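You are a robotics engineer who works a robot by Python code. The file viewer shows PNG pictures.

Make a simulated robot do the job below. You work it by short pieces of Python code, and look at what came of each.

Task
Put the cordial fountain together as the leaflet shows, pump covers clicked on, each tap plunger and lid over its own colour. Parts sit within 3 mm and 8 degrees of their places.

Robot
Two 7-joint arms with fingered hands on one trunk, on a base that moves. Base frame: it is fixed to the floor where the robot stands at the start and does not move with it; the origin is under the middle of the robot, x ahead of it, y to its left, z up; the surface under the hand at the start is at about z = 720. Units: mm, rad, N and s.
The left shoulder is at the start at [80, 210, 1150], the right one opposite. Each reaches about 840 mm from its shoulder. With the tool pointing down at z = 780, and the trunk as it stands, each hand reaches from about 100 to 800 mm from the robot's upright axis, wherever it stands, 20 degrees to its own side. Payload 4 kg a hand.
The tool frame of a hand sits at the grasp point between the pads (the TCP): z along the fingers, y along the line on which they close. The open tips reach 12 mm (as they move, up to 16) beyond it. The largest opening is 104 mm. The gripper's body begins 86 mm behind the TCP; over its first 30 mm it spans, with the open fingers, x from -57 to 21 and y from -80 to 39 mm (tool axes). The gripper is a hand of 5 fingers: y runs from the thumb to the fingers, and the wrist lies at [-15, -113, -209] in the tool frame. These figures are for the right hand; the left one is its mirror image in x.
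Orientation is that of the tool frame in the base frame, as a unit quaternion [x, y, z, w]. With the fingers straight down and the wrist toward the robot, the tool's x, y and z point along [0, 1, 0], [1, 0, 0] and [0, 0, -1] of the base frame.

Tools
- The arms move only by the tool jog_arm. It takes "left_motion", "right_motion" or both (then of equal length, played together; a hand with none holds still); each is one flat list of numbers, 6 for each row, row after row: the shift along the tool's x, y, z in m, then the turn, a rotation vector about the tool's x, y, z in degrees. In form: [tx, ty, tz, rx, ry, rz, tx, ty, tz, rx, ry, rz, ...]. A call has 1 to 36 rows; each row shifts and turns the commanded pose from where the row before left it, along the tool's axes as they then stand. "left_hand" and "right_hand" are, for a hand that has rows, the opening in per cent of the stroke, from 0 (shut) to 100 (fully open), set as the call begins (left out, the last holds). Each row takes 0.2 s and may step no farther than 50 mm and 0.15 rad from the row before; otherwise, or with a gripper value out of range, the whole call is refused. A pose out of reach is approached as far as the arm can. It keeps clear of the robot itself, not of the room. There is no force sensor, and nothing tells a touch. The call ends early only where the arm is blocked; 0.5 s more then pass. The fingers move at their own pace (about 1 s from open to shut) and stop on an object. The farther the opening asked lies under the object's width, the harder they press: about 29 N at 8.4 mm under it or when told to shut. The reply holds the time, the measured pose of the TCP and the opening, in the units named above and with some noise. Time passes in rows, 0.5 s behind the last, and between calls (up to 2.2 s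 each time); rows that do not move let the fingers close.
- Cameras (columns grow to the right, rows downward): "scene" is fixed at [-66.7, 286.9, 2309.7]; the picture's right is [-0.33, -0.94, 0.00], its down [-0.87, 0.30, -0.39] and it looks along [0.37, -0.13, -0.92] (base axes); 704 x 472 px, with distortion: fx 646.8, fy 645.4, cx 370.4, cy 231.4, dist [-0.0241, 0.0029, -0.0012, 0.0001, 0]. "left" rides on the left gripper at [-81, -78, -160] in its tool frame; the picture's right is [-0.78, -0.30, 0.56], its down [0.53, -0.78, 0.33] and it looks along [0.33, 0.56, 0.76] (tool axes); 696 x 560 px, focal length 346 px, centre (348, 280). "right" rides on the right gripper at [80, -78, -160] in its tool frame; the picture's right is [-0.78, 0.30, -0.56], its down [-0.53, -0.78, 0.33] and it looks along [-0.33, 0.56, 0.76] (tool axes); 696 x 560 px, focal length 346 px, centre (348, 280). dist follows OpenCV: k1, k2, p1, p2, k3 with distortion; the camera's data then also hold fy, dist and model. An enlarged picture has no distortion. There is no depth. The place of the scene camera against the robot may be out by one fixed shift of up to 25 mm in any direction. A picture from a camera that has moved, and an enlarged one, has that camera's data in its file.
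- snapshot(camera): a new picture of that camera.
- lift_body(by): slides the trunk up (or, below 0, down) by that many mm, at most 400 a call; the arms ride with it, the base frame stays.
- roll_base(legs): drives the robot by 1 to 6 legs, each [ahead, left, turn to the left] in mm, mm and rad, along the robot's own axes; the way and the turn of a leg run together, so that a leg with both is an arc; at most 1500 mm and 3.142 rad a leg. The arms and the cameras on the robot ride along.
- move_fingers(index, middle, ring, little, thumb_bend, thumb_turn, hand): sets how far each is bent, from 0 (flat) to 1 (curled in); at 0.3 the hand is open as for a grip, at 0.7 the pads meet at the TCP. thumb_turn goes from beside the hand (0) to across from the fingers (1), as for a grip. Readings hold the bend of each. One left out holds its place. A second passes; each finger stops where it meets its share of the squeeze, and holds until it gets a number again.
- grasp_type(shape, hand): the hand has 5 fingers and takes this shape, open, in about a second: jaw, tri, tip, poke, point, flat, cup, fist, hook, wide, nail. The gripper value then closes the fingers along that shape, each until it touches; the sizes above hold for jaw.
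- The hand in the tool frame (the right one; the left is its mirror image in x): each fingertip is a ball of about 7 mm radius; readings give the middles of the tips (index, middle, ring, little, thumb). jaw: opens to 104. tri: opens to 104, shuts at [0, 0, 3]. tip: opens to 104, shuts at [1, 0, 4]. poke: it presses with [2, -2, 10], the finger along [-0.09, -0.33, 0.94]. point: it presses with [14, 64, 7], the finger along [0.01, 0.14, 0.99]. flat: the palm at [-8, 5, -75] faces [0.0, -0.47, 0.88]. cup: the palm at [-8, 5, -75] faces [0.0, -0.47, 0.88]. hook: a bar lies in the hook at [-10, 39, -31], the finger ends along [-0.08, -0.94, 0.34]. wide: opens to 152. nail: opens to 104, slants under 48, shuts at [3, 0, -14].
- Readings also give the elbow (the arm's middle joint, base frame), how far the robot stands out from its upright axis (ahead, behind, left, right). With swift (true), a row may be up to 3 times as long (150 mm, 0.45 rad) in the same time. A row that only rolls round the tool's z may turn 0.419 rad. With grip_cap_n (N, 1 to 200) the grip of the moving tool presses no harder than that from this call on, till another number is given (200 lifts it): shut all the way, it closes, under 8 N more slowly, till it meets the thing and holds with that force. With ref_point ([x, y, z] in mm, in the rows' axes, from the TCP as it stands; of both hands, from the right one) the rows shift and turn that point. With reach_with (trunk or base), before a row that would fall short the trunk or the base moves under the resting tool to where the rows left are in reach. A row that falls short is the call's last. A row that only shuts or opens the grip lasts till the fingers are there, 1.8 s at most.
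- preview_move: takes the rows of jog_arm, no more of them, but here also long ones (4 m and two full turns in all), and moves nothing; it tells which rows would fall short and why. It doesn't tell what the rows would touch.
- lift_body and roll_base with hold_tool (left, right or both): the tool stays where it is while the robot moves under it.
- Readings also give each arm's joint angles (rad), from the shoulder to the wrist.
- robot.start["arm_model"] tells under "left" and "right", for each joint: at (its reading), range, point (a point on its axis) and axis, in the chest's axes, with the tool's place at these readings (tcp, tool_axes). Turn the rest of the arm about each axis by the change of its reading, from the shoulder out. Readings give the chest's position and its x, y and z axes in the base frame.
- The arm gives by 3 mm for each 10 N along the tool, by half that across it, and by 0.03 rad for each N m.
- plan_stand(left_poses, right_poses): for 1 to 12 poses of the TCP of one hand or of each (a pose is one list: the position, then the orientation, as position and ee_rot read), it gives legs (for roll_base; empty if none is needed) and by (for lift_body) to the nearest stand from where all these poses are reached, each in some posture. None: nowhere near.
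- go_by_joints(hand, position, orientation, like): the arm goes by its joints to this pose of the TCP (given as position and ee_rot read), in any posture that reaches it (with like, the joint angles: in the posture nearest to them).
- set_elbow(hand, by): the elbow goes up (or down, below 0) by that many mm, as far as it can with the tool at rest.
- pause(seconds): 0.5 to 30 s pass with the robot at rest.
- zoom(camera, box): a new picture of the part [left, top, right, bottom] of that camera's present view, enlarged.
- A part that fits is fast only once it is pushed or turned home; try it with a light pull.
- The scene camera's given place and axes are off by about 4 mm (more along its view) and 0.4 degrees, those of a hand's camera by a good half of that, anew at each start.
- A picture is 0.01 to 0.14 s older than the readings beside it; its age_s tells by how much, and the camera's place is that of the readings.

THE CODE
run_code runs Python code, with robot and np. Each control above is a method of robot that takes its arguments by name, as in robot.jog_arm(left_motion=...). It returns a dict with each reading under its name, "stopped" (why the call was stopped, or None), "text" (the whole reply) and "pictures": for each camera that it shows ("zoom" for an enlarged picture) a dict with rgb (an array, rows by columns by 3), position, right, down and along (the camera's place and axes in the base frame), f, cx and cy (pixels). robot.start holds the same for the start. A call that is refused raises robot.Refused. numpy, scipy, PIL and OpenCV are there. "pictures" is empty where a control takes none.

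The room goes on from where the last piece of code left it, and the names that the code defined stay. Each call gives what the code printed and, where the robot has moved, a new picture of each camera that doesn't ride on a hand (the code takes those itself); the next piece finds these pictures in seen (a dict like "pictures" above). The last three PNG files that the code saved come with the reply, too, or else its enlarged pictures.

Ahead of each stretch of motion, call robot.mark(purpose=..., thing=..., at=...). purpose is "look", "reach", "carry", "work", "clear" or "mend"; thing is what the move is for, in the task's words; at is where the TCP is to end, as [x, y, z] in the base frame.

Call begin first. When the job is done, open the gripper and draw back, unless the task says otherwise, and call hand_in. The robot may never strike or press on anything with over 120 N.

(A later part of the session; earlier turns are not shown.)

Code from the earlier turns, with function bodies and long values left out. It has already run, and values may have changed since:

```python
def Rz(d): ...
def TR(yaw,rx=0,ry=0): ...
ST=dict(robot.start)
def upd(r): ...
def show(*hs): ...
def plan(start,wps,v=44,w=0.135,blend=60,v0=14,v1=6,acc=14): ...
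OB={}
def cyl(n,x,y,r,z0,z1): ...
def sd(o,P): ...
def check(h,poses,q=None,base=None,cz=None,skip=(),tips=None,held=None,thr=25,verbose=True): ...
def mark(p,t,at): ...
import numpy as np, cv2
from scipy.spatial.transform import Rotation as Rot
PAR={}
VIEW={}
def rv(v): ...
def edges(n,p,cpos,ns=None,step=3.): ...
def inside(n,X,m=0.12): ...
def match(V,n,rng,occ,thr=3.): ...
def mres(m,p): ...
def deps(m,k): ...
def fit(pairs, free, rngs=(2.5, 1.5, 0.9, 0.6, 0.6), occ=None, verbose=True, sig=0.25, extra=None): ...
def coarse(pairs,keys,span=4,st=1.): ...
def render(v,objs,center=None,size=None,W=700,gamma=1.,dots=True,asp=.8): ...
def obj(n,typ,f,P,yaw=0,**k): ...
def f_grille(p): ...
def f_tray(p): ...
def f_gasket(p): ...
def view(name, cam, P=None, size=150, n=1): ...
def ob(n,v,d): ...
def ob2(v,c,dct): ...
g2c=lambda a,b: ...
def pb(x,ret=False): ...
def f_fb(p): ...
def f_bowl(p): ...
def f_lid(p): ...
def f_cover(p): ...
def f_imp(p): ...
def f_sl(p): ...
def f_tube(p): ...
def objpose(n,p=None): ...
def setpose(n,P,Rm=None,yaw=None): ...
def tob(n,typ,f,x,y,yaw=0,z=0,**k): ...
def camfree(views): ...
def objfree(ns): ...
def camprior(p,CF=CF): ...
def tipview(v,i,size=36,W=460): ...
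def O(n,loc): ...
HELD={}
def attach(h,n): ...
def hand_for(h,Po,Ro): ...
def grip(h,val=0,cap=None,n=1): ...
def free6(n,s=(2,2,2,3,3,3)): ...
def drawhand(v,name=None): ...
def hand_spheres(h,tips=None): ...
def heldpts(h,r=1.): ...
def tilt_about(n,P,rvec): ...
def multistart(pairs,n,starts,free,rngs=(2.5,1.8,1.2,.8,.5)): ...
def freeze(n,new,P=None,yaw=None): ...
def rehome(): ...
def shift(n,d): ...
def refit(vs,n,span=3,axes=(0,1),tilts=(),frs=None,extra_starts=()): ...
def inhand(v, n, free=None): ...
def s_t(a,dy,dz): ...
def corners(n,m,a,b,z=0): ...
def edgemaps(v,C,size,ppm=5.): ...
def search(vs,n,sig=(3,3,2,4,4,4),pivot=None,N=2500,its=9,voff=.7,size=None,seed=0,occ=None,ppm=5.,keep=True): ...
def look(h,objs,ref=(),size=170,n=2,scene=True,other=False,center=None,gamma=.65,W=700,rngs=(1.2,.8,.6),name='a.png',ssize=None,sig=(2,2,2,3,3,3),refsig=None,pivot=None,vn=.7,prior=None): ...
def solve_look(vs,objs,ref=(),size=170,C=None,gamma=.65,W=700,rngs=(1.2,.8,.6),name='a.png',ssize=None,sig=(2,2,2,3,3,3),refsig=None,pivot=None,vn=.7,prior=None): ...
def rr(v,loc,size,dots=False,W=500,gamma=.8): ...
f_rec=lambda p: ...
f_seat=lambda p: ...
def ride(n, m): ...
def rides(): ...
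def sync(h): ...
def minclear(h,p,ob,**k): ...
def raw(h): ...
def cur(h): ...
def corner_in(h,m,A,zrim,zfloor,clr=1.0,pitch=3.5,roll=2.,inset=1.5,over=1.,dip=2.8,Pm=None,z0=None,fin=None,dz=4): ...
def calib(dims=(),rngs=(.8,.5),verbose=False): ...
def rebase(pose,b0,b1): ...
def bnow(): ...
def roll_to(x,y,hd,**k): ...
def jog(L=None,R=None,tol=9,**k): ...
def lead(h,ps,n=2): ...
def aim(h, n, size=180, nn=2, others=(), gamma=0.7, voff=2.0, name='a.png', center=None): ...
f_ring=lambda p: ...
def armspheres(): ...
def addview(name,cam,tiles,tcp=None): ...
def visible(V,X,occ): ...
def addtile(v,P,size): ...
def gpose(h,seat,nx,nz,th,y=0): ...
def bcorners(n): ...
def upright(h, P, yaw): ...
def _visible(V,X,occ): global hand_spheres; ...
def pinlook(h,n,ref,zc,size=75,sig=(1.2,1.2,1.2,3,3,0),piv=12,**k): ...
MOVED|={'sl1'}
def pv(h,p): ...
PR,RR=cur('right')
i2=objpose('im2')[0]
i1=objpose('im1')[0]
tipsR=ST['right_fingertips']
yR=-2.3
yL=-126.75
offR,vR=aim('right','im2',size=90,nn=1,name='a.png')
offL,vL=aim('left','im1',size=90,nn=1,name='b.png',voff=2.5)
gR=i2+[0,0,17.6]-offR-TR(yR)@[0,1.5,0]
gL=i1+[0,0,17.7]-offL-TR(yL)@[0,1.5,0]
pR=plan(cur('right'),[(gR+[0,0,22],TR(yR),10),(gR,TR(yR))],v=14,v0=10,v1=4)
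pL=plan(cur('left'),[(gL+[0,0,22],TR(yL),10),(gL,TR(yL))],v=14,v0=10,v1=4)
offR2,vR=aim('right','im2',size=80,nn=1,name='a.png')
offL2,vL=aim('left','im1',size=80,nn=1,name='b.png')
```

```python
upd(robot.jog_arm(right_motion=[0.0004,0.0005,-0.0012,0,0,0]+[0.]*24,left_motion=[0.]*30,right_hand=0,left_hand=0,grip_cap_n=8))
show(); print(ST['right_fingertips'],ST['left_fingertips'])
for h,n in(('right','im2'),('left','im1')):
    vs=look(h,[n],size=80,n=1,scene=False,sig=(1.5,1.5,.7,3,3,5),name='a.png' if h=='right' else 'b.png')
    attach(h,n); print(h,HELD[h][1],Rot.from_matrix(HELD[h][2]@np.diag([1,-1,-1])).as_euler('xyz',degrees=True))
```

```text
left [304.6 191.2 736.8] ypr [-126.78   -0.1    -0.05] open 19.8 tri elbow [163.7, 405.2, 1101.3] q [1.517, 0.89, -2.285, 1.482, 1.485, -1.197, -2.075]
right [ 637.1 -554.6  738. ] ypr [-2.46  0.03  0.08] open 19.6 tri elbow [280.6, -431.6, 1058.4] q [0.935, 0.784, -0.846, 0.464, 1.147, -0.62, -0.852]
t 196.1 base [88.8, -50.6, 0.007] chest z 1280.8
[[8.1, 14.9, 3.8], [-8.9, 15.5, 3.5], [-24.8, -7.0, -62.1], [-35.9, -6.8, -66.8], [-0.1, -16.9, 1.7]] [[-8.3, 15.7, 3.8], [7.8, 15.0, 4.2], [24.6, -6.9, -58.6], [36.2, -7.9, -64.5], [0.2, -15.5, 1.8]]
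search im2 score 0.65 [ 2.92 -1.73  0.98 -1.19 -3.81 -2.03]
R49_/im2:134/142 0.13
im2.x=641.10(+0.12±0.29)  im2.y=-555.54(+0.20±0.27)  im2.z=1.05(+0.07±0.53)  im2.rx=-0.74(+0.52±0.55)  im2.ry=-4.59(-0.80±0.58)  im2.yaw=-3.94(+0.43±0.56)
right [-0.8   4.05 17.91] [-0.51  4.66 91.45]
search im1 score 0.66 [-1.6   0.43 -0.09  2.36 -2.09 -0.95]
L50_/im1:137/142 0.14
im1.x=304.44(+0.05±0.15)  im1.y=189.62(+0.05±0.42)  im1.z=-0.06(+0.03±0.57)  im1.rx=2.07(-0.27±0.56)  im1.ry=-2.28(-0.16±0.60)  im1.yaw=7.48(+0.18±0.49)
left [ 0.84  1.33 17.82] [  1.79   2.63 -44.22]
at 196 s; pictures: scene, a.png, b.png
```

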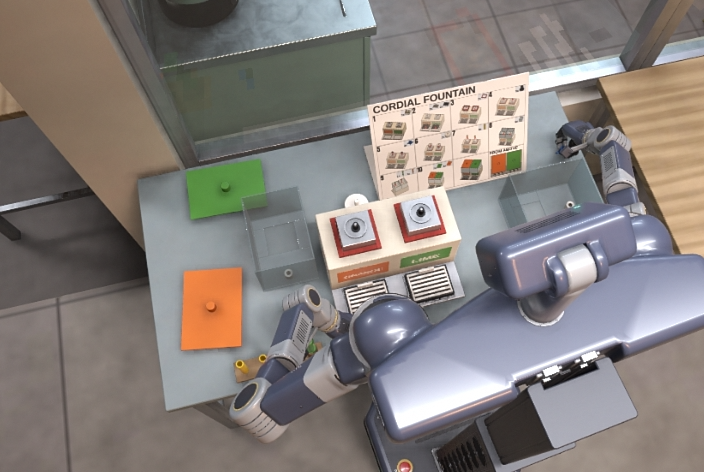

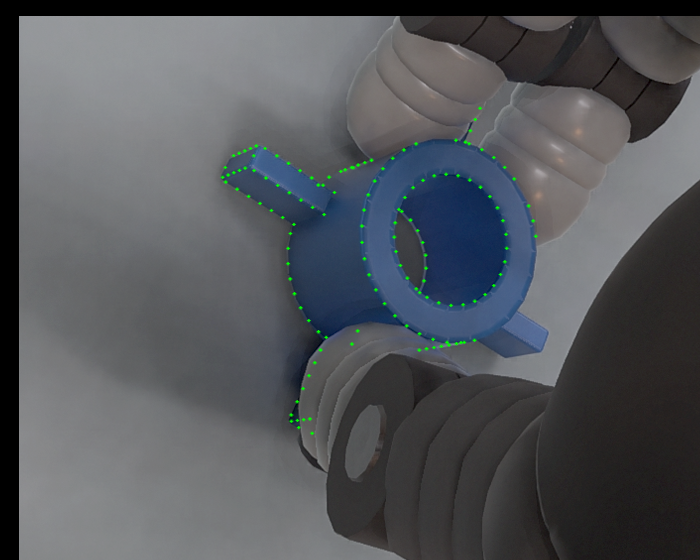

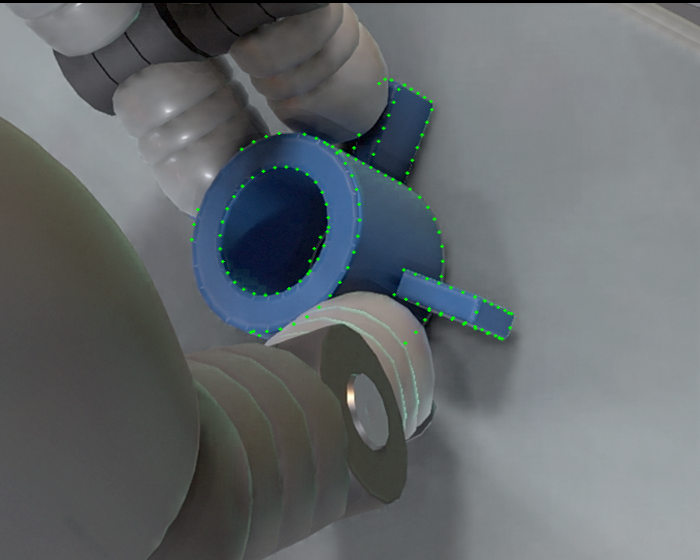

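```python
for n in('im1','im2'): MOVED.add(n) if isinstance(MOVED,set) else MOVED.append(n)
for k in('imp1','imp2'): OB.pop(k,None)
rR=objpose('rgR')[0]; rL=objpose('rgL')[0]
PR,RR=cur('right'); PL,RL=cur('left')
for yaw in(-3.8,86.2):
    e=upright('right',rR+[0,0,29],yaw)
    pR=plan(cur('right'),[(PR+[0,0,60],RR,20),((615,-520,960),TR(yaw*.2),90),((520,-220,995),TR(yaw*.9),90),(e[0]+[0,0,25],e[1],25),e])
    qR=check('right',pR,held=heldpts('right')); print(pv('right',pR))
e=upright('left',rL+[0,0,29],-49.6)
pL=plan(cur('left'),[(PL+[0,0,70],RL,30),((380,195,930),TR(-95),70),((470,150,990),TR(-60),60),(e[0]+[0,0,25],e[1],25),e])
qL=check('left',pL,held=heldpts('left')); print(pv('left',pL))
```

```text
right 20 rows; ik err 0.1 q_end [ 0.25  0.63 -1.19  1.85  0.11 -1.79  1.08] elbow [ 330. -318. 1033.] near {'hand/table': (21.6, 0, 23), 'hand/bowl2': (22.2, 0, 2), 'held/table': (12.3, 0, 116), 'held/pinR': (4.7, 19, 83), 'hand/pinR': (13.6, 19, 23)}
every row is in reach
right 20 rows; ik err 0.1 q_end [ 0.52  0.87 -1.23  1.62  1.18 -1.4  -0.61] elbow [ 355. -385. 1080.] near {'hand/table': (22.0, 0, 23), 'hand/bowl2': (22.3, 0, 2), 'held/table': (12.7, 0, 116), 'hand/pinR': (13.6, 19, 23), 'held/pinR': (4.7, 19, 83)}
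every row is in reach
left 16 rows; ik err 0.1 q_end [ 1.19  1.1  -1.71  1.88  1.22 -0.9  -0.19] elbow [ 246.  418. 1146.] near {'hand/table': (19.9, 0, 30), 'hand/plG': (17.9, 0, 2), 'held/table': (11.9, 0, 116), 'held/pinL': (4.7, 15, 86), 'hand/pinL': (14.4, 15, 30)}
every row is in reach
at 196 s; pictures: scene
```

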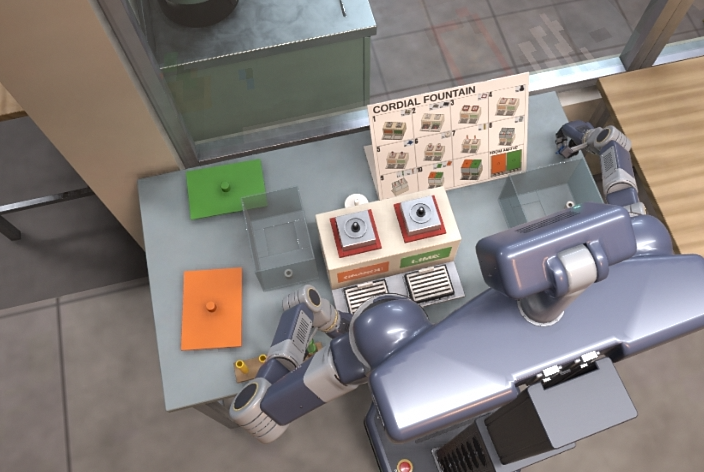

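```python
eR=upright('right',rR+[0,0,32],86.2); eL=upright('left',rL+[0,0,32],-49.6)
pR=plan(cur('right'),[(PR+[0,0,60],RR,20),((615,-520,960),TR(17),90),((520,-220,1000),TR(78),90),(eR[0]+[0,0,25],eR[1],25),eR])
pL=plan(cur('left'),[(PL+[0,0,70],RL,30),((380,195,930),TR(-95),70),((470,150,995),TR(-60),60),(eL[0]+[0,0,25],eL[1],25),eL],v=34,w=.11)
check('right',pR,held=heldpts('right')); check('left',pL,held=heldpts('left'))
mark('carry','impellers',eR[0]-[0,0,29.5])
jog(L=pL,R=pR,tol=12)
sync('right'); sync('left')
def pl2(h,n,ref,zc,size=85,piv=10,sig=(1.5,1.5,1.5,3,3,3),name='a.png',refs=(),**k):
    vs=look(h,[n],[ref]+list(refs),size=size,n=1,sig=sig,scene=k.pop('scene',True),other=k.pop('other',True),gamma=.6,center=O(ref,(0,0,zc)),ssize=size,vn=1.3,W=520,pivot=O(n,(0,0,piv)),rngs=(.9,.6,.45),name=name,**k)
    d=objpose(n)[0]-objpose(ref)[0]; print(n,'bottom rel',d,'tilt',round(PAR[n+'.rx'],1),round(PAR[n+'.ry'],1),'yaw',round(PAR[n+'.yaw'],1)); return vs
v1=pl2('right','im2','rgR',25,name='a.png'); v2=pl2('left','im1','rgL',25,name='b.png')
```

```text
right 20 rows; ik err 0.1 q_end [ 0.52  0.87 -1.23  1.62  1.19 -1.41 -0.6 ] elbow [ 356. -386. 1081.] near {'hand/table': (22.1, 0, 23), 'hand/bowl2': (22.4, 0, 2), 'held/table': (12.8, 0, 116), 'hand/pinR': (16.2, 19, 23), 'held/pinR': (7.4, 19, 83)}
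left 18 rows; ik err 0.1 q_end [ 1.18  1.11 -1.7   1.89  1.22 -0.91 -0.19] elbow [ 247.  419. 1149.] near {'hand/table': (20.3, 0, 30), 'hand/plG': (18.0, 0, 2), 'held/table': (12.2, 0, 116), 'hand/pinL': (17.0, 17, 30), 'held/pinL': (7.4, 17, 86)}
left at [528.4 100.4 961.6] err [ 0.28 -1.35 -1.17] rot err [-0.02 -0.11 -0.16] open 19.2
right at [515.6 -61.6 960.7] err [ 0.89 -0.43 -2.53] rot err [-0.19 -0.09 -0.09] open 17.2
search rgR score 0.73 [ 0.    0.    0.    0.    0.    0.   -0.82  0.14  0.08  0.41  1.69  0.56]
search im2 score 0.67 [ 0.05  0.94 -0.28  0.48 -0.14  0.14  0.22 -0.09  0.25  0.19  0.04  0.29]
R51_/im2:137/143 0.13  R51_/rgR:80/81 0.09  S51_/im2:153/158 0.19  S51_/rgR:68/79 0.14  L51_/im2:110/121 0.15  L51_/rgR:71/84 0.12
im2.x=516.28(-0.17±0.10)  im2.y=-57.97(+0.10±0.10)  im2.z=223.03(-0.16±0.19)  im2.rx=0.59(+0.18±0.35)  im2.ry=0.05(+0.22±0.31)  im2.yaw=84.93(+0.10±0.24)  R51_.0=-0.65(-0.05±0.42)  R51_.1=0.05(-0.01±0.42)  R51_.2=0.22(-0.10±0.45)  R51_.3=0.01(+0.01±0.11)  R51_.4=0.04(+0.04±0.10)  R51_.5=0.01(+0.01±0.12)  L51_.0=0.57(-0.03±0.52)  L51_.1=1.64(-0.08±0.55)  L51_.2=0.73(-0.12±0.59)  L51_.3=0.01(+0.01±0.10)  L51_.4=0.04(+0.04±0.10)  L51_.5=0.00(+0.00±0.11)
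im2 bottom rel [ 0.8   0.66 29.03] tilt 0.6 0.1 yaw 84.9
search rgL score 0.69 [ 0.    0.    0.    0.    0.    0.    0.79  1.13  0.48 -0.88  0.31 -0.46]
search im1 score 0.73 [-0.53  1.92  0.8   3.52  2.09  0.47  0.21  0.25 -0.15  0.24  0.17  0.18]
L52_/im1:131/133 0.12  L52_/rgL:71/83 0.10  S52_/im1:90/92 0.15  S52_/rgL:21/29 0.16  R52_/im1:137/142 0.12  R52_/rgL:98/117 0.14
im1.x=529.49(-0.00±0.12)  im1.y=101.50(-0.09±0.11)  im1.z=225.46(-0.19±0.17)  im1.rx=3.54(+0.04±0.40)  im1.ry=1.89(-0.17±0.38)  im1.yaw=84.87(-0.21±0.32)  L52_.0=0.97(-0.04±0.46)  L52_.1=1.42(+0.04±0.39)  L52_.2=0.17(-0.16±0.48)  L52_.3=-0.05(-0.05±0.10)  L52_.4=0.02(+0.02±0.11)  L52_.5=-0.01(-0.01±0.11)  R52_.0=-0.56(+0.09±0.57)  R52_.1=0.50(+0.01±0.58)  R52_.2=-0.41(-0.14±0.65)  R52_.3=-0.01(-0.01±0.10)  R52_.4=0.04(+0.04±0.10)  R52_.5=0.01(+0.01±0.11)
im1 bottom rel [-0.61  1.08 31.46] tilt 3.5 1.9 yaw 84.9
at 201 s; pictures: scene, a.png, b.png
```

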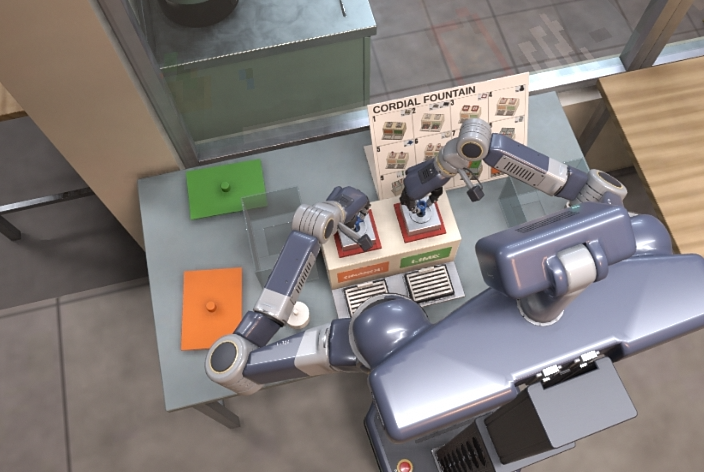

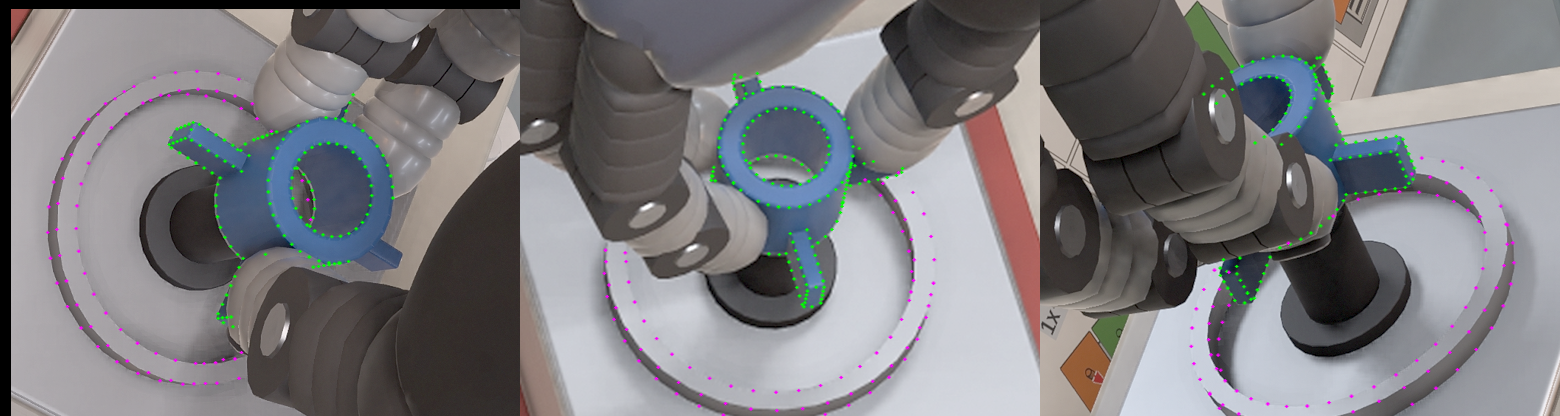

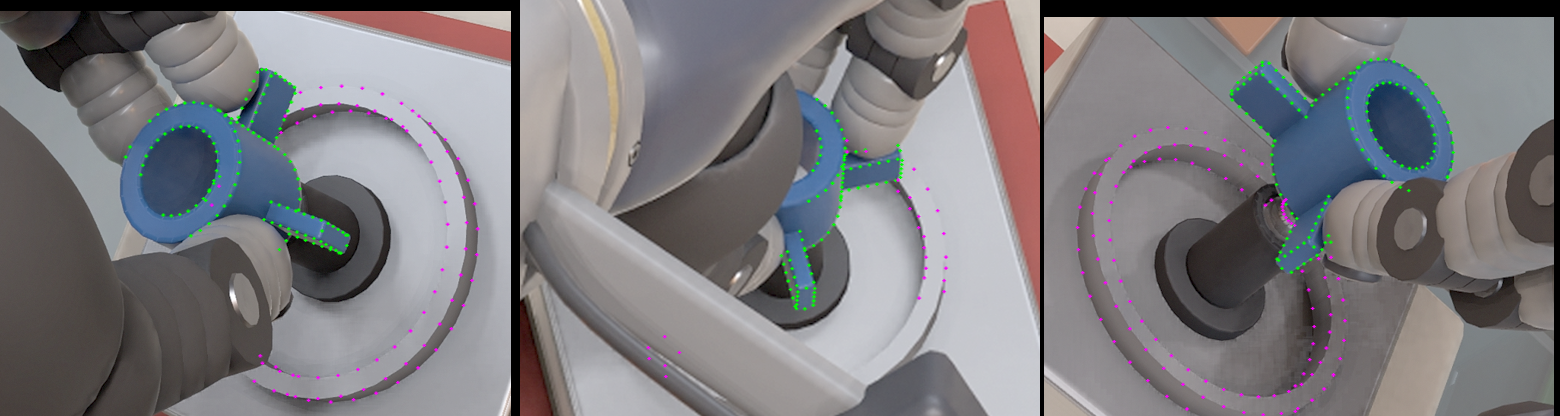

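```python
def relrows(h,n,ref,zs,yaw=None,level=True,k=1.0,dxy=(0,0)):
    # rows that bring the held part's origin over the ref at heights zs, upright
    attach(h,n); Po,Ro=objpose(n); T=objpose(ref)[0]
    z=Ro[:,2]; ax=np.cross(z,[0,0,1.]); s=np.linalg.norm(ax)
    Rt=rv(ax/(s+1e-12)*np.degrees(np.arctan2(s,z[2])))@Ro if level else Ro
    if yaw is not None: Rt=Rz(yaw)
    xy=Po[:2]+(T[:2]+dxy-Po[:2])*k
    return [hand_for(h,np.r_[xy,T[2]+zz],Rt) for zz in zs]
pR=relrows('right','im2','rgR',(27,25,24.3)); pL=relrows('left','im1','rgL',(28,25.5,24.3))
jog(L=pL,R=pR); sync('right'); sync('left')
v1=pl2('right','im2','rgR',22,name='a.png',refs=['sl2'],sig=(1,1,1,2,2,2)); v2=pl2('left','im1','rgL',22,name='b.png',refs=['sl1'],sig=(1,1,1,2,2,2))
print(objpose('sl1')[0]-rL,objpose('sl2')[0]-rR)
```

```text
left at [528.7 101.2 955. ] err [0.26 0.83 0.57] rot err [ 0.11 -0.18 -0.12] open 19.2
right at [514.6 -61.8 957.2] err [-0.18  0.27  1.19] rot err [0.59 0.05 0.  ] open 17.2
search rgR score 0.74 [ 0.    0.    0.    0.    0.    0.   -0.75  1.13 -0.38  0.54  1.92 -1.85]
search sl2 score 0.58 [ 0.    0.    0.    0.    0.    0.   -0.38  0.29  0.23 -0.41  0.64 -0.01]
search im2 score 0.68 [-0.11 -0.26 -0.33  0.13 -0.12  0.14  0.56 -0.4  -0.16  0.34 -0.28  0.65]
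R53_/im2:136/143 0.13  R53_/rgR:70/73 0.05  R53_/sl2:61/66 0.25  S53_/im2:152/159 0.20  S53_/rgR:70/81 0.15  S53_/sl2:39/56 0.28  L53_/im2:113/121 0.15  L53_/rgR:80/93 0.13  L53_/sl2:75/86 0.25
im2.x=515.00(-0.19±0.09)  im2.y=-58.56(+0.04±0.09)  im2.z=219.12(-0.04±0.16)  im2.rx=0.13(-0.01±0.35)  im2.ry=0.11(+0.15±0.31)  im2.yaw=84.96(-0.09±0.23)  R53_.0=-0.67(-0.11±0.43)  R53_.1=0.95(-0.07±0.42)  R53_.2=-0.20(+0.11±0.45)  R53_.3=0.02(+0.02±0.11)  R53_.4=0.04(+0.04±0.11)  R53_.5=0.02(+0.02±0.12)  L53_.0=0.28(-0.19±0.52)  L53_.1=2.60(+0.33±0.53)  L53_.2=-0.94(+0.28±0.59)  L53_.3=0.01(+0.01±0.10)  L53_.4=0.05(+0.05±0.10)  L53_.5=-0.01(-0.01±0.11)
im2 bottom rel [-0.48  0.07 25.12] tilt 0.1 0.1 yaw 85.0
search rgL score 0.72 [ 0.    0.    0.    0.    0.    0.    0.31  2.31 -0.72 -0.66  1.17 -0.5 ]
search sl1 score 0.65 [ 0.    0.    0.    0.    0.    0.    0.14  0.02 -0.26  0.23 -0.21  0.12]
search im1 score 0.74 [-0.02 -0.38 -0.24 -0.18 -0.08 -0.31  0.26  0.18  0.17  0.33  0.3   0.02]
L54_/im1:136/141 0.14  L54_/rgL:66/76 0.10  L54_/sl1:67/70 0.12  S54_/im1:104/111 0.22  S54_/rgL:46/55 0.15  S54_/sl1:48/51 0.13  R54_/im1:137/143 0.12  R54_/rgL:88/100 0.20  R54_/sl1:85/86 0.16
im1.x=530.15(-0.21±0.11)  im1.y=100.83(-0.01±0.10)  im1.z=218.42(-0.22±0.15)  im1.rx=-0.13(+0.01±0.38)  im1.ry=-0.46(-0.32±0.37)  im1.yaw=84.40(-0.12±0.28)  L54_.0=0.65(-0.08±0.45)  L54_.1=2.60(+0.09±0.40)  L54_.2=-1.14(-0.32±0.47)  L54_.3=-0.07(-0.07±0.10)  L54_.4=0.02(+0.02±0.11)  L54_.5=-0.02(-0.02±0.11)  R54_.0=-0.17(-0.07±0.58)  R54_.1=1.28(+0.02±0.59)  R54_.2=-0.48(-0.13±0.66)  R54_.3=-0.02(-0.02±0.10)  R54_.4=0.05(+0.05±0.10)  R54_.5=0.02(+0.02±0.11)
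im1 bottom rel [ 0.06  0.42 24.42] tilt -0.1 -0.5 yaw 84.4
[-0.1  -0.41 -0.12] [0. 0. 0.]
at 202 s; pictures: scene, a.png, b.png
```

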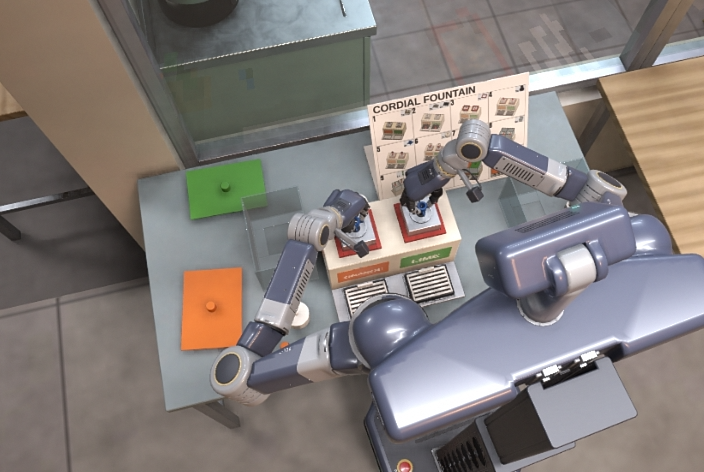

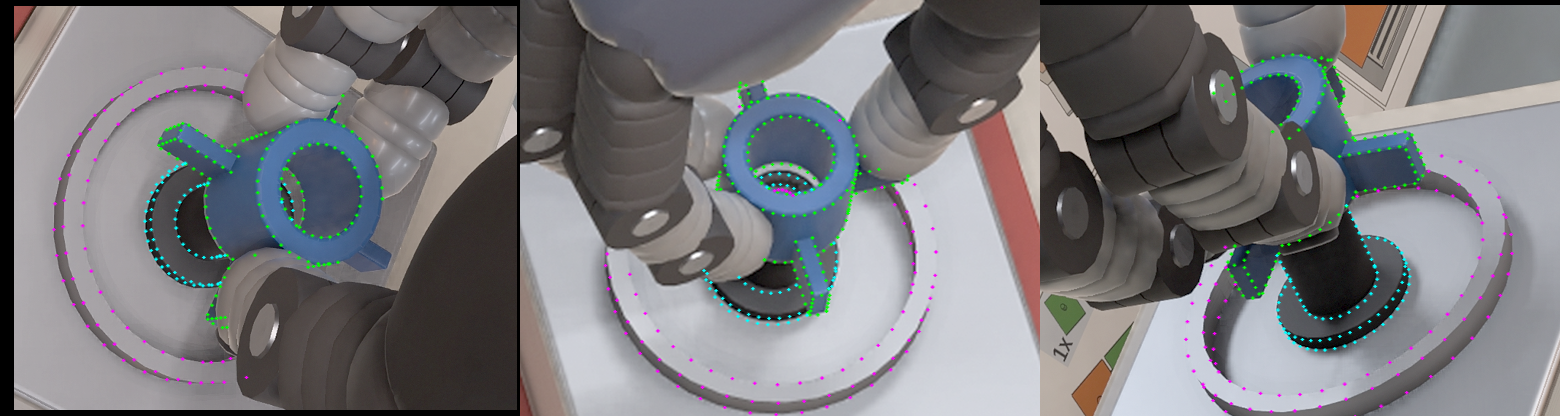

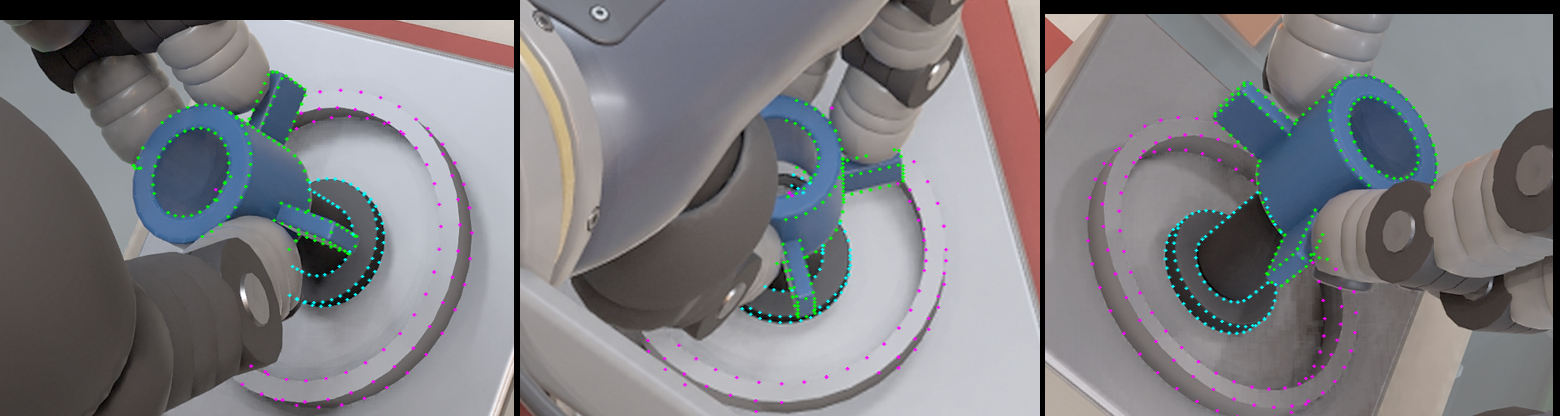

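```python
for vs,s,r,i in((v1,'sl2','rgR','im2'),(v2,'sl1','rgL','im1')):
    fr={s+'.x':.6,s+'.y':.6,i+'.x':.6,i+'.y':.6,i+'.z':.6}
    for v in vs:
        if VIEW[v]['cam']!='scene': fr.update({f'{v}.{j}':.5 for j in range(3)})
    fit([(v,o) for v in vs for o in(s,r,i)],fr,rngs=(.8,.5,.4),verbose=False)
    print(s,objpose(s)[0]-objpose(r)[0],objpose(i)[0]-objpose(s)[0])
pR=relrows('right','im2','sl2',(24,22.6,21.4,20,18,16)); pL=relrows('left','im1','sl1',(23.8,22.6,21.4,20,18,16))
jog(L=pL,R=pR); sync('right'); sync('left')
v1=pl2('right','im2','rgR',18,name='a.png',refs=['sl2'],sig=(1,1,2,2,2,2)); v2=pl2('left','im1','rgL',18,name='b.png',refs=['sl1'],sig=(1,1,2,2,2,2))
```

```text
sl2 [ 0.46 -0.54  0.  ] [-0.85  0.57 25.13]
sl1 [-0.17 -0.32 -0.12] [ 0.13  0.76 24.54]
left at [529.6 100.4 945.6] err [ 0.89  0.   -0.87] rot err [-0.13 -0.46  0.  ] open 19.3
right at [515.8 -62.2 948.4] err [0.39 0.13 0.32] rot err [0.13 0.11 0.  ] open 16.7
search rgR score 0.68 [ 0.    0.    0.    0.    0.    0.   -0.84 -0.01  0.65  0.09  1.05 -0.37]
search sl2 score 0.58 [ 0.    0.    0.    0.    0.    0.    0.36 -0.02 -0.07  0.25  0.37  0.32]
search im2 score 0.67 [-0.47 -0.76 -0.92 -0.23  0.07 -0.23  0.08 -0.42 -0.18 -0.26 -0.35  0.5 ]
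R55_/im2:131/142 0.12  R55_/rgR:81/92 0.23  R55_/sl2:59/60 0.17  S55_/im2:145/158 0.20  S55_/rgR:77/97 0.14  S55_/sl2:58/60 0.15  L55_/im2:107/122 0.17  L55_/rgR:80/93 0.18  L55_/sl2:61/67 0.26
im2.x=515.70(-0.11±0.10)  im2.y=-59.69(+0.13±0.10)  im2.z=209.32(-0.09±0.16)  im2.rx=-0.10(+0.08±0.39)  im2.ry=0.39(+0.22±0.32)  im2.yaw=84.66(-0.05±0.26)  R55_.0=-0.27(+0.13±0.43)  R55_.1=-0.29(+0.16±0.42)  R55_.2=-0.09(-0.49±0.51)  R55_.3=0.06(+0.06±0.11)  R55_.4=-0.00(-0.00±0.11)  R55_.5=0.01(+0.01±0.12)  L55_.0=-0.37(-0.45±0.54)  L55_.1=1.81(+0.74±0.56)  L55_.2=0.97(+0.51±0.61)  L55_.3=0.03(+0.03±0.11)  L55_.4=0.01(+0.01±0.11)  L55_.5=0.01(+0.01±0.11)
im2 bottom rel [ 0.23 -1.06 15.32] tilt -0.1 0.4 yaw 84.7
search rgL score 0.72 [ 0.    0.    0.    0.    0.    0.    0.24  1.15 -0.09 -0.69 -0.37  0.75]
search sl1 score 0.59 [ 0.    0.    0.    0.    0.    0.   -0.46  0.31  0.06 -0.11  0.57 -0.54]
search im1 score 0.74 [-0.22 -0.32  0.14  0.11  0.24  0.03  0.43 -0.4   0.16  0.5   0.16 -0.05]
L56_/im1:137/141 0.11  L56_/rgL:75/82 0.12  L56_/sl1:52/61 0.22  S56_/im1:106/111 0.16  S56_/rgL:63/66 0.15  S56_/sl1:33/41 0.22  R56_/im1:138/144 0.11  R56_/rgL:75/87 0.14  R56_/sl1:66/66 0.20
im1.x=530.35(-0.18±0.11)  im1.y=99.82(+0.01±0.10)  im1.z=208.99(-0.16±0.15)  im1.rx=-0.07(-0.24±0.37)  im1.ry=0.41(+0.12±0.37)  im1.yaw=84.28(-0.09±0.28)  L56_.0=0.31(+0.11±0.44)  L56_.1=1.00(-0.06±0.40)  L56_.2=-0.24(-0.37±0.47)  L56_.3=0.02(+0.02±0.11)  L56_.4=0.01(+0.01±0.11)  L56_.5=0.01(+0.01±0.11)  R56_.0=-0.31(+0.00±0.57)  R56_.1=0.39(+0.03±0.60)  R56_.2=0.10(-0.07±0.65)  R56_.3=0.00(+0.00±0.11)  R56_.4=0.03(+0.03±0.11)  R56_.5=0.01(+0.01±0.11)
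im1 bottom rel [ 0.26 -0.59 14.99] tilt -0.1 0.4 yaw 84.3
at 204 s; pictures: scene, a.png, b.png
```

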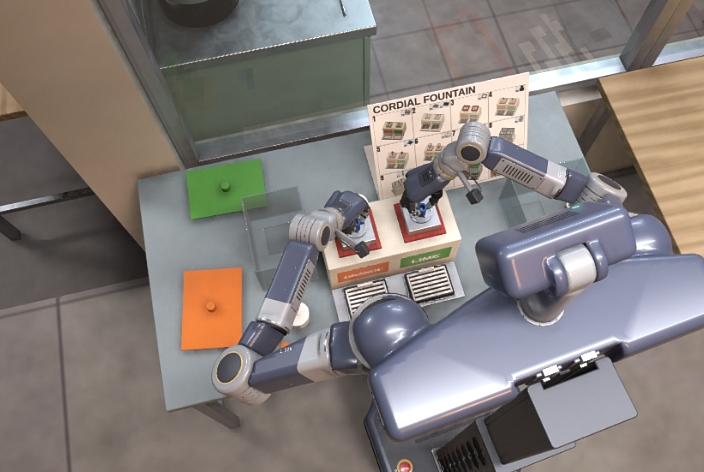

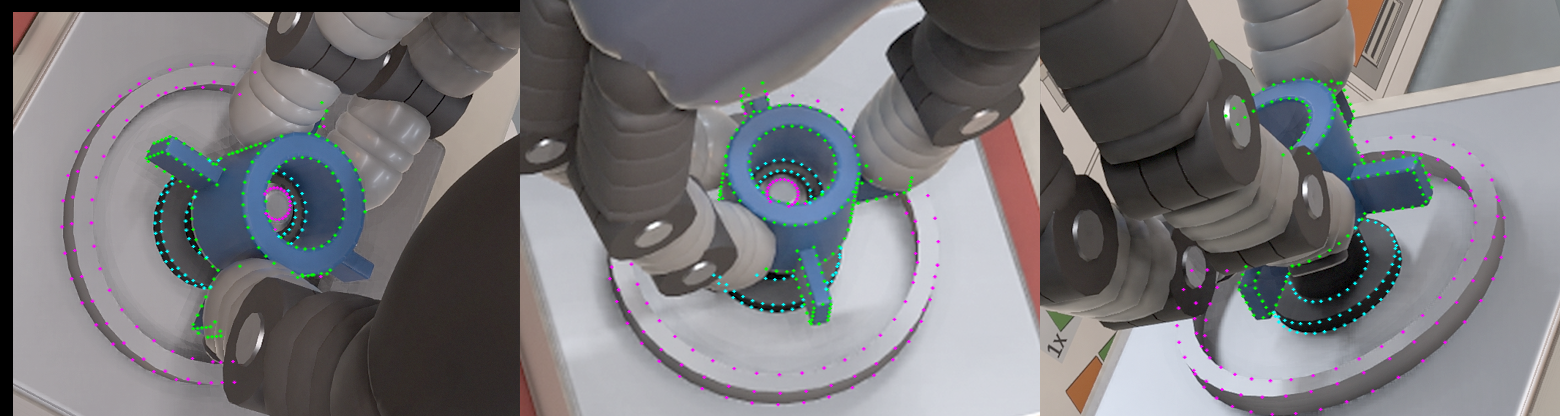

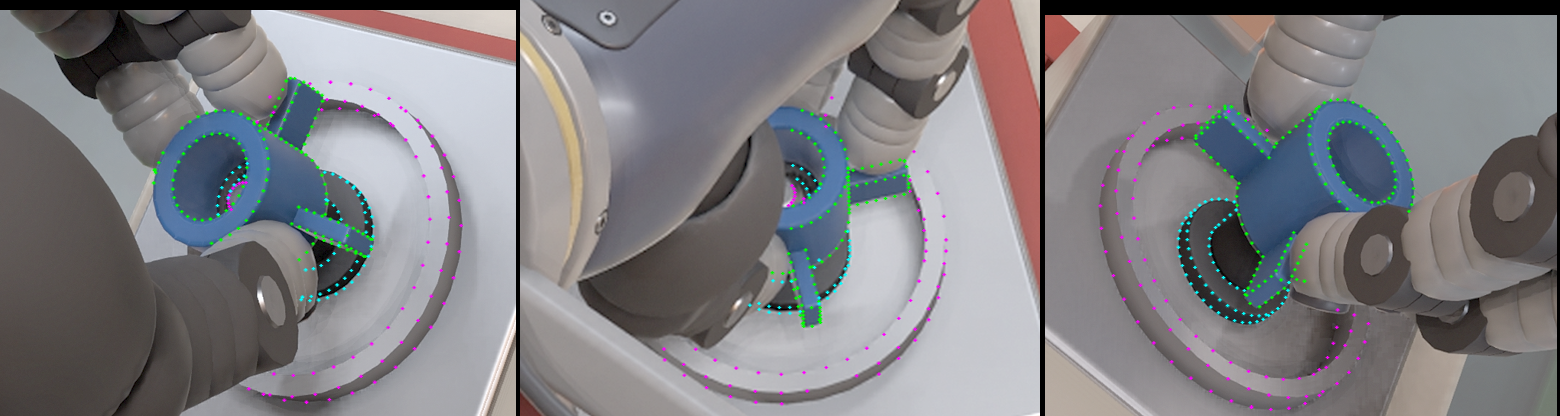

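```python
pR=relrows('right','im2','rgR',(11.5,7.5,4.5,3.0),k=.7); pL=relrows('left','im1','rgL',(11.5,7.5,4.5,3.0),k=.7)
jog(L=pL,R=pR); sync('right'); sync('left')
mark('clear','impellers',cur('right')[0]+[0,0,60])
upd(robot.jog_arm(right_motion=[0.]*6,left_motion=[0.]*6,right_hand=36,left_hand=36))
del HELD['right'],HELD['left']
setpose('im2',rR+[0,0,2.5],yaw=84.7); setpose('im1',rL+[0,0,2.5],yaw=84.3)
v1=pl2('right','im2','rgR',12,name='a.png',sig=(1,1,1.5,2,2,4)); v2=pl2('left','im1','rgL',12,name='b.png',sig=(1,1,1.5,2,2,4))
show()
```

```text
left at [528.1  99.5 934.2] err [-1.19 -1.29  0.6 ] rot err [-0.07  0.41  0.  ] open 19.3
right at [515.6 -61.3 935.4] err [ 0.09  0.19 -0.68] rot err [-0.1   0.39  0.  ] open 16.7
search rgR score 0.60 [ 0.    0.    0.    0.    0.    0.   -0.23  1.29 -1.06 -0.3   0.98 -2.52]
search im2 score 0.72 [ 0.09 -1.11  0.35 -0.27 -0.23 -0.43  0.29 -0.1   0.02  0.22  0.13  0.07]
R57_/im2:171/178 0.11  R57_/rgR:90/96 0.18  S57_/im2:178/184 0.14  S57_/rgR:93/111 0.19  L57_/im2:111/116 0.14  L57_/rgR:94/100 0.16
im2.x=515.54(-0.07±0.09)  im2.y=-59.74(+0.04±0.09)  im2.z=196.82(-0.03±0.14)  im2.rx=0.04(+0.31±0.31)  im2.ry=-0.21(+0.01±0.30)  im2.yaw=84.41(+0.14±0.20)  R57_.0=-0.18(-0.23±0.40)  R57_.1=1.02(-0.18±0.39)  R57_.2=-0.78(+0.27±0.50)  R57_.3=0.02(+0.02±0.11)  R57_.4=-0.00(-0.00±0.11)  R57_.5=0.01(+0.01±0.11)  L57_.0=-0.28(-0.20±0.54)  L57_.1=1.36(+0.24±0.58)  L57_.2=-2.34(+0.11±0.63)  L57_.3=-0.01(-0.01±0.11)  L57_.4=0.02(+0.02±0.11)  L57_.5=-0.00(-0.00±0.11)
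im2 bottom rel [ 0.06 -1.11  2.82] tilt 0.0 -0.2 yaw 84.4
search rgL score 0.58 [ 0.    0.    0.    0.    0.    0.   -0.47  1.67 -2.02 -0.43  1.   -0.34]
search im1 score 0.75 [ 0.75 -1.02  0.31  0.19 -0.03 -1.25  0.22  0.01  0.02  0.4  -0.03 -0.01]
L58_/im1:148/151 0.11  L58_/rgL:84/102 0.13  S58_/im1:103/108 0.15  S58_/rgL:59/67 0.19  R58_/im1:164/165 0.11  R58_/rgL:87/108 0.14
im1.x=530.76(-0.10±0.11)  im1.y=99.34(-0.09±0.09)  im1.z=196.81(+0.01±0.12)  im1.rx=0.05(-0.14±0.34)  im1.ry=-0.11(-0.08±0.33)  im1.yaw=82.91(-0.14±0.25)  L58_.0=-0.27(-0.02±0.44)  L58_.1=1.63(-0.06±0.40)  L58_.2=-2.21(-0.22±0.52)  L58_.3=-0.00(-0.00±0.11)  L58_.4=0.01(+0.01±0.11)  L58_.5=-0.00(-0.00±0.11)  R58_.0=0.16(+0.19±0.56)  R58_.1=1.56(+0.59±0.60)  R58_.2=-0.90(-0.54±0.62)  R58_.3=-0.00(-0.00±0.11)  R58_.4=0.00(+0.00±0.11)  R58_.5=0.02(+0.02±0.11)
im1 bottom rel [ 0.66 -1.07  2.81] tilt 0.1 -0.1 yaw 82.9
left [529.7  98.7 935.5] ypr [-49.65  -6.86  -1.35] open 37.3 tri elbow [222.8, 411.8, 1124.2] q [1.26, 1.002, -1.775, 1.845, 1.211, -0.812, -0.316]
right [515.8 -61.8 935.3] ypr [86.07  5.34  0.21] open 38.0 tri elbow [348.3, -386.1, 1074.7] q [0.539, 0.834, -1.295, 1.595, 1.145, -1.346, -0.632]
t 206.4 base [88.8, -50.6, 0.007] chest z 1281.4
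at 206 s; pictures: scene, a.png, b.png
```

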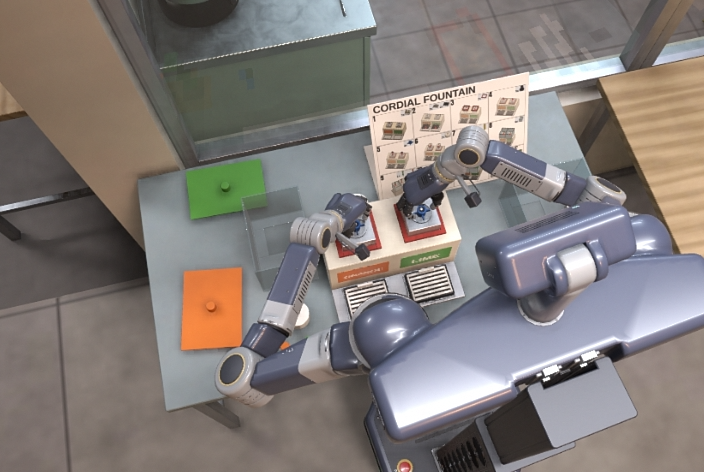

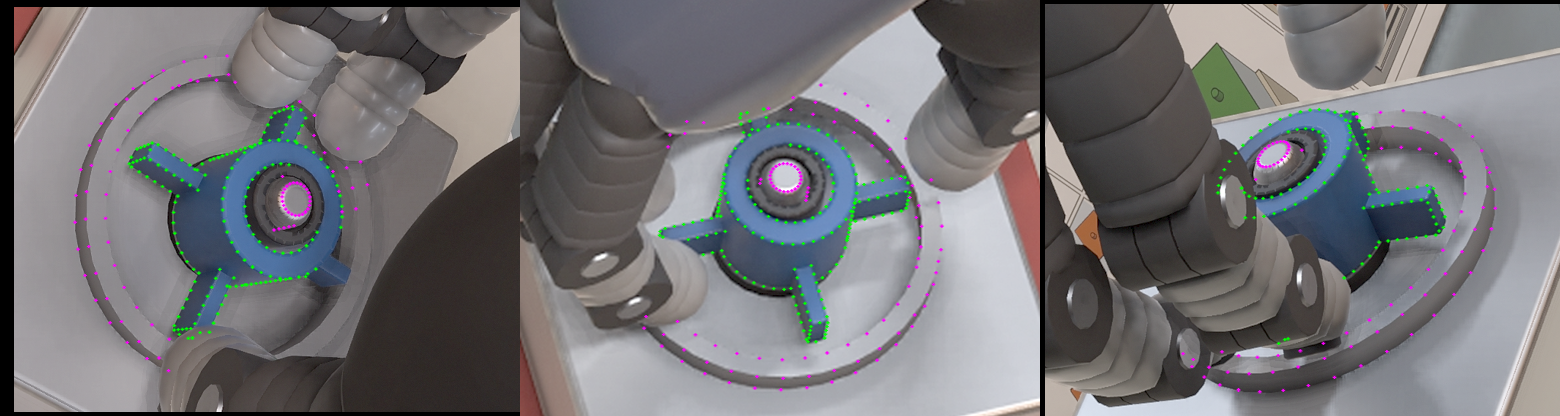

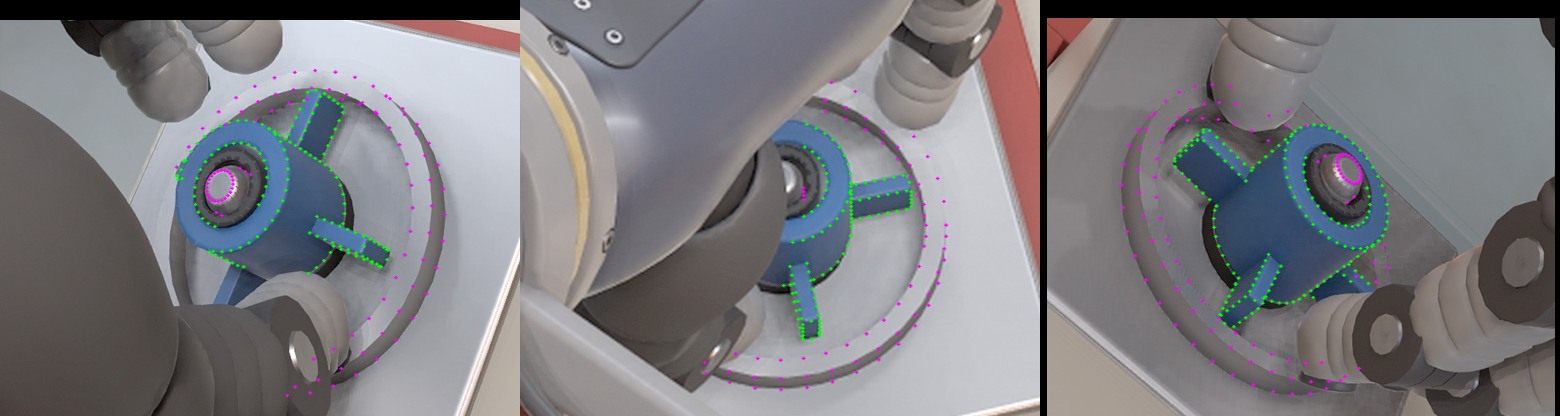

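```python
for k in('base','leaflet','seatL','seatR','pinL','pinR','cover1','cover2','bowl1'): print(k,OB[k])
c1=objpose('cv1')[0]; c2=objpose('cv2')[0]
tipsO={'right':[[8.7,18,3.6],[-9,18,3.8],[-25,-6.3,-56],[-35.5,-8.2,-62],[0,-17,1.9]]}; tipsO['left']=(np.array(tipsO['right'])*[-1,1,1]).tolist()
def clear_at(h,P,Rm,tips,skip=()):
    HS=hand_spheres(h,tips); pp=HS[:,:3]@Rm.T+P; out=[]
    for n,o in OB.items():
        if n in skip: continue
        d=sd(o,pp)-HS[:,3]; out.append((round(float(d.min()),1),n,int(d.argmin())))
    return sorted(out)[:2]
for h,ys in(('right',range(20,140,10)),('left',range(-150,-30,10))):
    for y in ys: print(h,y,clear_at(h,c2+[0,0,42],TR(y),tipsO[h],skip=('cover2',)))
for y in range(-130,20,15): print('cv1',y,clear_at('left',c1+[0,0,42],TR(y),tipsO['left'],skip=('cover1',)))
```

```text
base ('b', array([522.9 ,  20.6 , 798.23]), array([ 73.5, 163.5,  80. ]), array([[ 1.  ,  0.09,  0.  ],
       [-0.09,  1.  , -0.  ],
       [-0.  ,  0.  ,  1.  ]]))
leaflet ('b', array([ 708., -225.,  851.]), array([  3., 210., 151.]), array([[ 0.87,  0.09,  0.49],
       [-0.08,  1.  , -0.05],
       [-0.49,  0.  ,  0.87]]))
seatL ('b', array([530.09, 100.41, 895.23]), array([39.65, 39.65, 17.5 ]), array([[ 1.  ,  0.09,  0.  ],
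       [-0.09,  1.  , -0.  ],
       [-0.  ,  0.  ,  1.  ]]))
seatR ('b', array([515.48, -58.63, 895.23]), array([39.65, 39.65, 17.5 ]), array([[ 1.  ,  0.09,  0.  ],
       [-0.09,  1.  , -0.  ],
       [-0.  ,  0.  ,  1.  ]]))
pinL ('c', array([530.09, 100.41, 922.73]), 4, 14.5)
pinR ('c', array([515.48, -58.63, 922.73]), 4, 14.5)
cover1 ('c', array([427., 296., 748.]), 32, 27.0)
cover2 ('c', array([661.,  59., 748.]), 32, 27.0)
bowl1 ('b', array([615.4 , 275.4 , 792.68]), array([102.2 ,  72.75,  74.3 ]), array([[ 1.  ,  0.09,  0.  ],
       [-0.09,  1.  , -0.  ],
       [-0.  ,  0.  ,  1.  ]]))
right 20 [(-11.7, 'seatL', 3), (-9.4, 'base', 2)]
right 30 [(-11.7, 'seatL', 3), (-4.8, 'base', 2)]
right 40 [(-11.7, 'seatL', 3), (1.9, 'base', 2)]
right 50 [(-4.9, 'seatL', 3), (10.3, 'base', 2)]
right 60 [(12.6, 'seatL', 3), (19.8, 'base', 2)]
right 70 [(12.3, 'seatR', 3), (20.5, 'gasketR', 3)]
right 80 [(0.5, 'seatR', 3), (15.9, 'gasketR', 3)]
right 90 [(6.1, 'seatR', 3), (17.9, 'gasketR', 3)]
right 100 [(20.5, 'leaflet', 2), (21.4, 'seatR', 3)]
right 110 [(14.0, 'leaflet', 2), (28.4, 'base', 18)]
right 120 [(5.3, 'leaflet', 0), (23.3, 'base', 18)]
right 130 [(-6.3, 'leaflet', 0), (19.1, 'base', 18)]
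left -150 [(16.1, 'base', 18), (22.4, 'leaflet', 40)]
left -140 [(18.5, 'leaflet', 40), (19.4, 'base', 18)]
left -130 [(15.5, 'leaflet', 39), (23.6, 'base', 18)]
left -120 [(14.4, 'leaflet', 38), (28.7, 'base', 3)]
left -110 [(15.8, 'leaflet', 38), (23.2, 'base', 3)]
left -100 [(7.6, 'seatL', 3), (17.6, 'gasketL', 3)]
left -90 [(-6.7, 'seatL', 3), (15.8, 'gasketL', 3)]
left -80 [(-11.7, 'seatL', 3), (15.8, 'gasketL', 3)]
left -70 [(-11.7, 'seatL', 3), (1.6, 'pinL', 4)]
left -60 [(-11.7, 'seatL', 3), (-0.4, 'pinL', 4)]
left -50 [(-11.7, 'seatL', 3), (1.5, 'base', 2)]
left -40 [(-5.1, 'base', 2), (-2.5, 'seatL', 3)]
cv1 -130 [(16.7, 'bowl1', 2), (31.4, 'table', 30)]
cv1 -115 [(21.0, 'bowl1', 8), (31.4, 'table', 30)]
cv1 -100 [(27.6, 'bowl1', 8), (31.4, 'table', 30)]
cv1 -85 [(26.6, 'bowl1', 10), (31.4, 'table', 30)]
cv1 -70 [(24.3, 'bowl1', 38), (31.4, 'table', 30)]
cv1 -55 [(24.3, 'bowl1', 38), (31.4, 'table', 30)]
cv1 -40 [(22.0, 'plO', 2), (27.8, 'bowl1', 38)]
cv1 -25 [(12.9, 'plO', 2), (31.4, 'plG', 2)]
cv1 -10 [(10.3, 'plO', 2), (18.2, 'plG', 2)]
cv1 5 [(9.3, 'plG', 2), (14.8, 'plO', 2)]
at 206 s; pictures: none, as the robot has not moved
```

```python
PR,RR=cur('right'); PL,RL=cur('left')
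OB['pinL']=('c',np.array([530.09,100.41,922.73]),21,14.5); OB['pinR']=('c',np.array([515.48,-58.63,922.73]),21,14.5)
cyl('cover2',c2[0],c2[1],32,719,770); cyl('cover1',c1[0],c1[1],32,719,770)
yR=65; yL=-75
pR=plan(cur('right'),[(PR+[0,0,55],RR,25),((c2[0]-5,c2[1]-10,1000),TR(yR),50),((c2[0],c2[1],870),TR(yR))])
pL=plan(cur('left'),[(PL+[0,0,55],RL,25),((c1[0]+15,c1[1]-20,985),TR(yL+8),70),((c1[0],c1[1],870),TR(yL))])
qR=check('right',pR,tips=tipsO['right']); qL=check('left',pL,tips=tipsO['left']); print(pv('right',pR),pv('left',pL))
for cz in(1231,1211):
    check('right',plan((c2+[0,0,101],TR(yR)),[(c2+[0,0,42],TR(yR))]),q=qR,cz=cz,tips=tipsO['right'])
    check('left',plan((c1+[0,0,101],TR(yL)),[(c1+[0,0,42],TR(yL))]),q=qL,cz=cz,tips=tipsO['left'])
print(OB['table'])
```

```text
right 11 rows; ik err 0.0 q_end [-0.05  0.98 -1.07  0.76  1.15 -0.87 -0.56] elbow [ 412. -262. 1104.] near {'hand/seatR': (23.1, 0, 30), 'hand/pinR': (-1.4, 0, 30)}
left 11 rows; ik err 0.1 q_end [ 1.67  1.06 -1.82  1.55  1.72 -1.23 -1.51] elbow [ 117.  423. 1138.] near {'hand/seatL': (24.7, 0, 51), 'hand/pinL': (0.2, 0, 51)}
every row is in reach every row is in reach
right 4 rows; ik err 0.0 q_end [-0.15  0.93 -1.02  0.55  1.24 -0.74 -0.74] elbow [ 404. -241. 1043.] near {'hand/cover2': (-19.5, 3, 23), 'hand/seatL': (21.4, 3, 3), 'hand/seatR': (20.8, 3, 3), 'hand/base': (22.8, 3, 3)}
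left 4 rows; ik err 0.1 q_end [ 1.65  0.96 -1.88  1.39  1.68 -1.17 -1.64] elbow [ 126.  406. 1064.] near {'hand/cover1': (-19.5, 3, 23)}
right 4 rows; ik err 0.1 q_end [-0.11  0.95 -1.05  0.63  1.2  -0.78 -0.66] elbow [ 407. -250. 1026.] near {'hand/cover2': (-19.5, 3, 23), 'hand/seatL': (21.4, 3, 3), 'hand/seatR': (20.8, 3, 3), 'hand/base': (22.8, 3, 3)}
left 4 rows; ik err 0.1 q_end [ 1.66  1.   -1.86  1.45  1.69 -1.19 -1.59] elbow [ 122.  411. 1052.] near {'hand/cover1': (-19.5, 3, 23)}
('b', array([572.  ,  12.  , 698.38]), array([322.5, 615. ,  20. ]), array([[ 1.  ,  0.09,  0.  ],
       [-0.09,  1.  , -0.  ],
       [-0.  ,  0.  ,  1.  ]]))
at 206 s; pictures: scene
```

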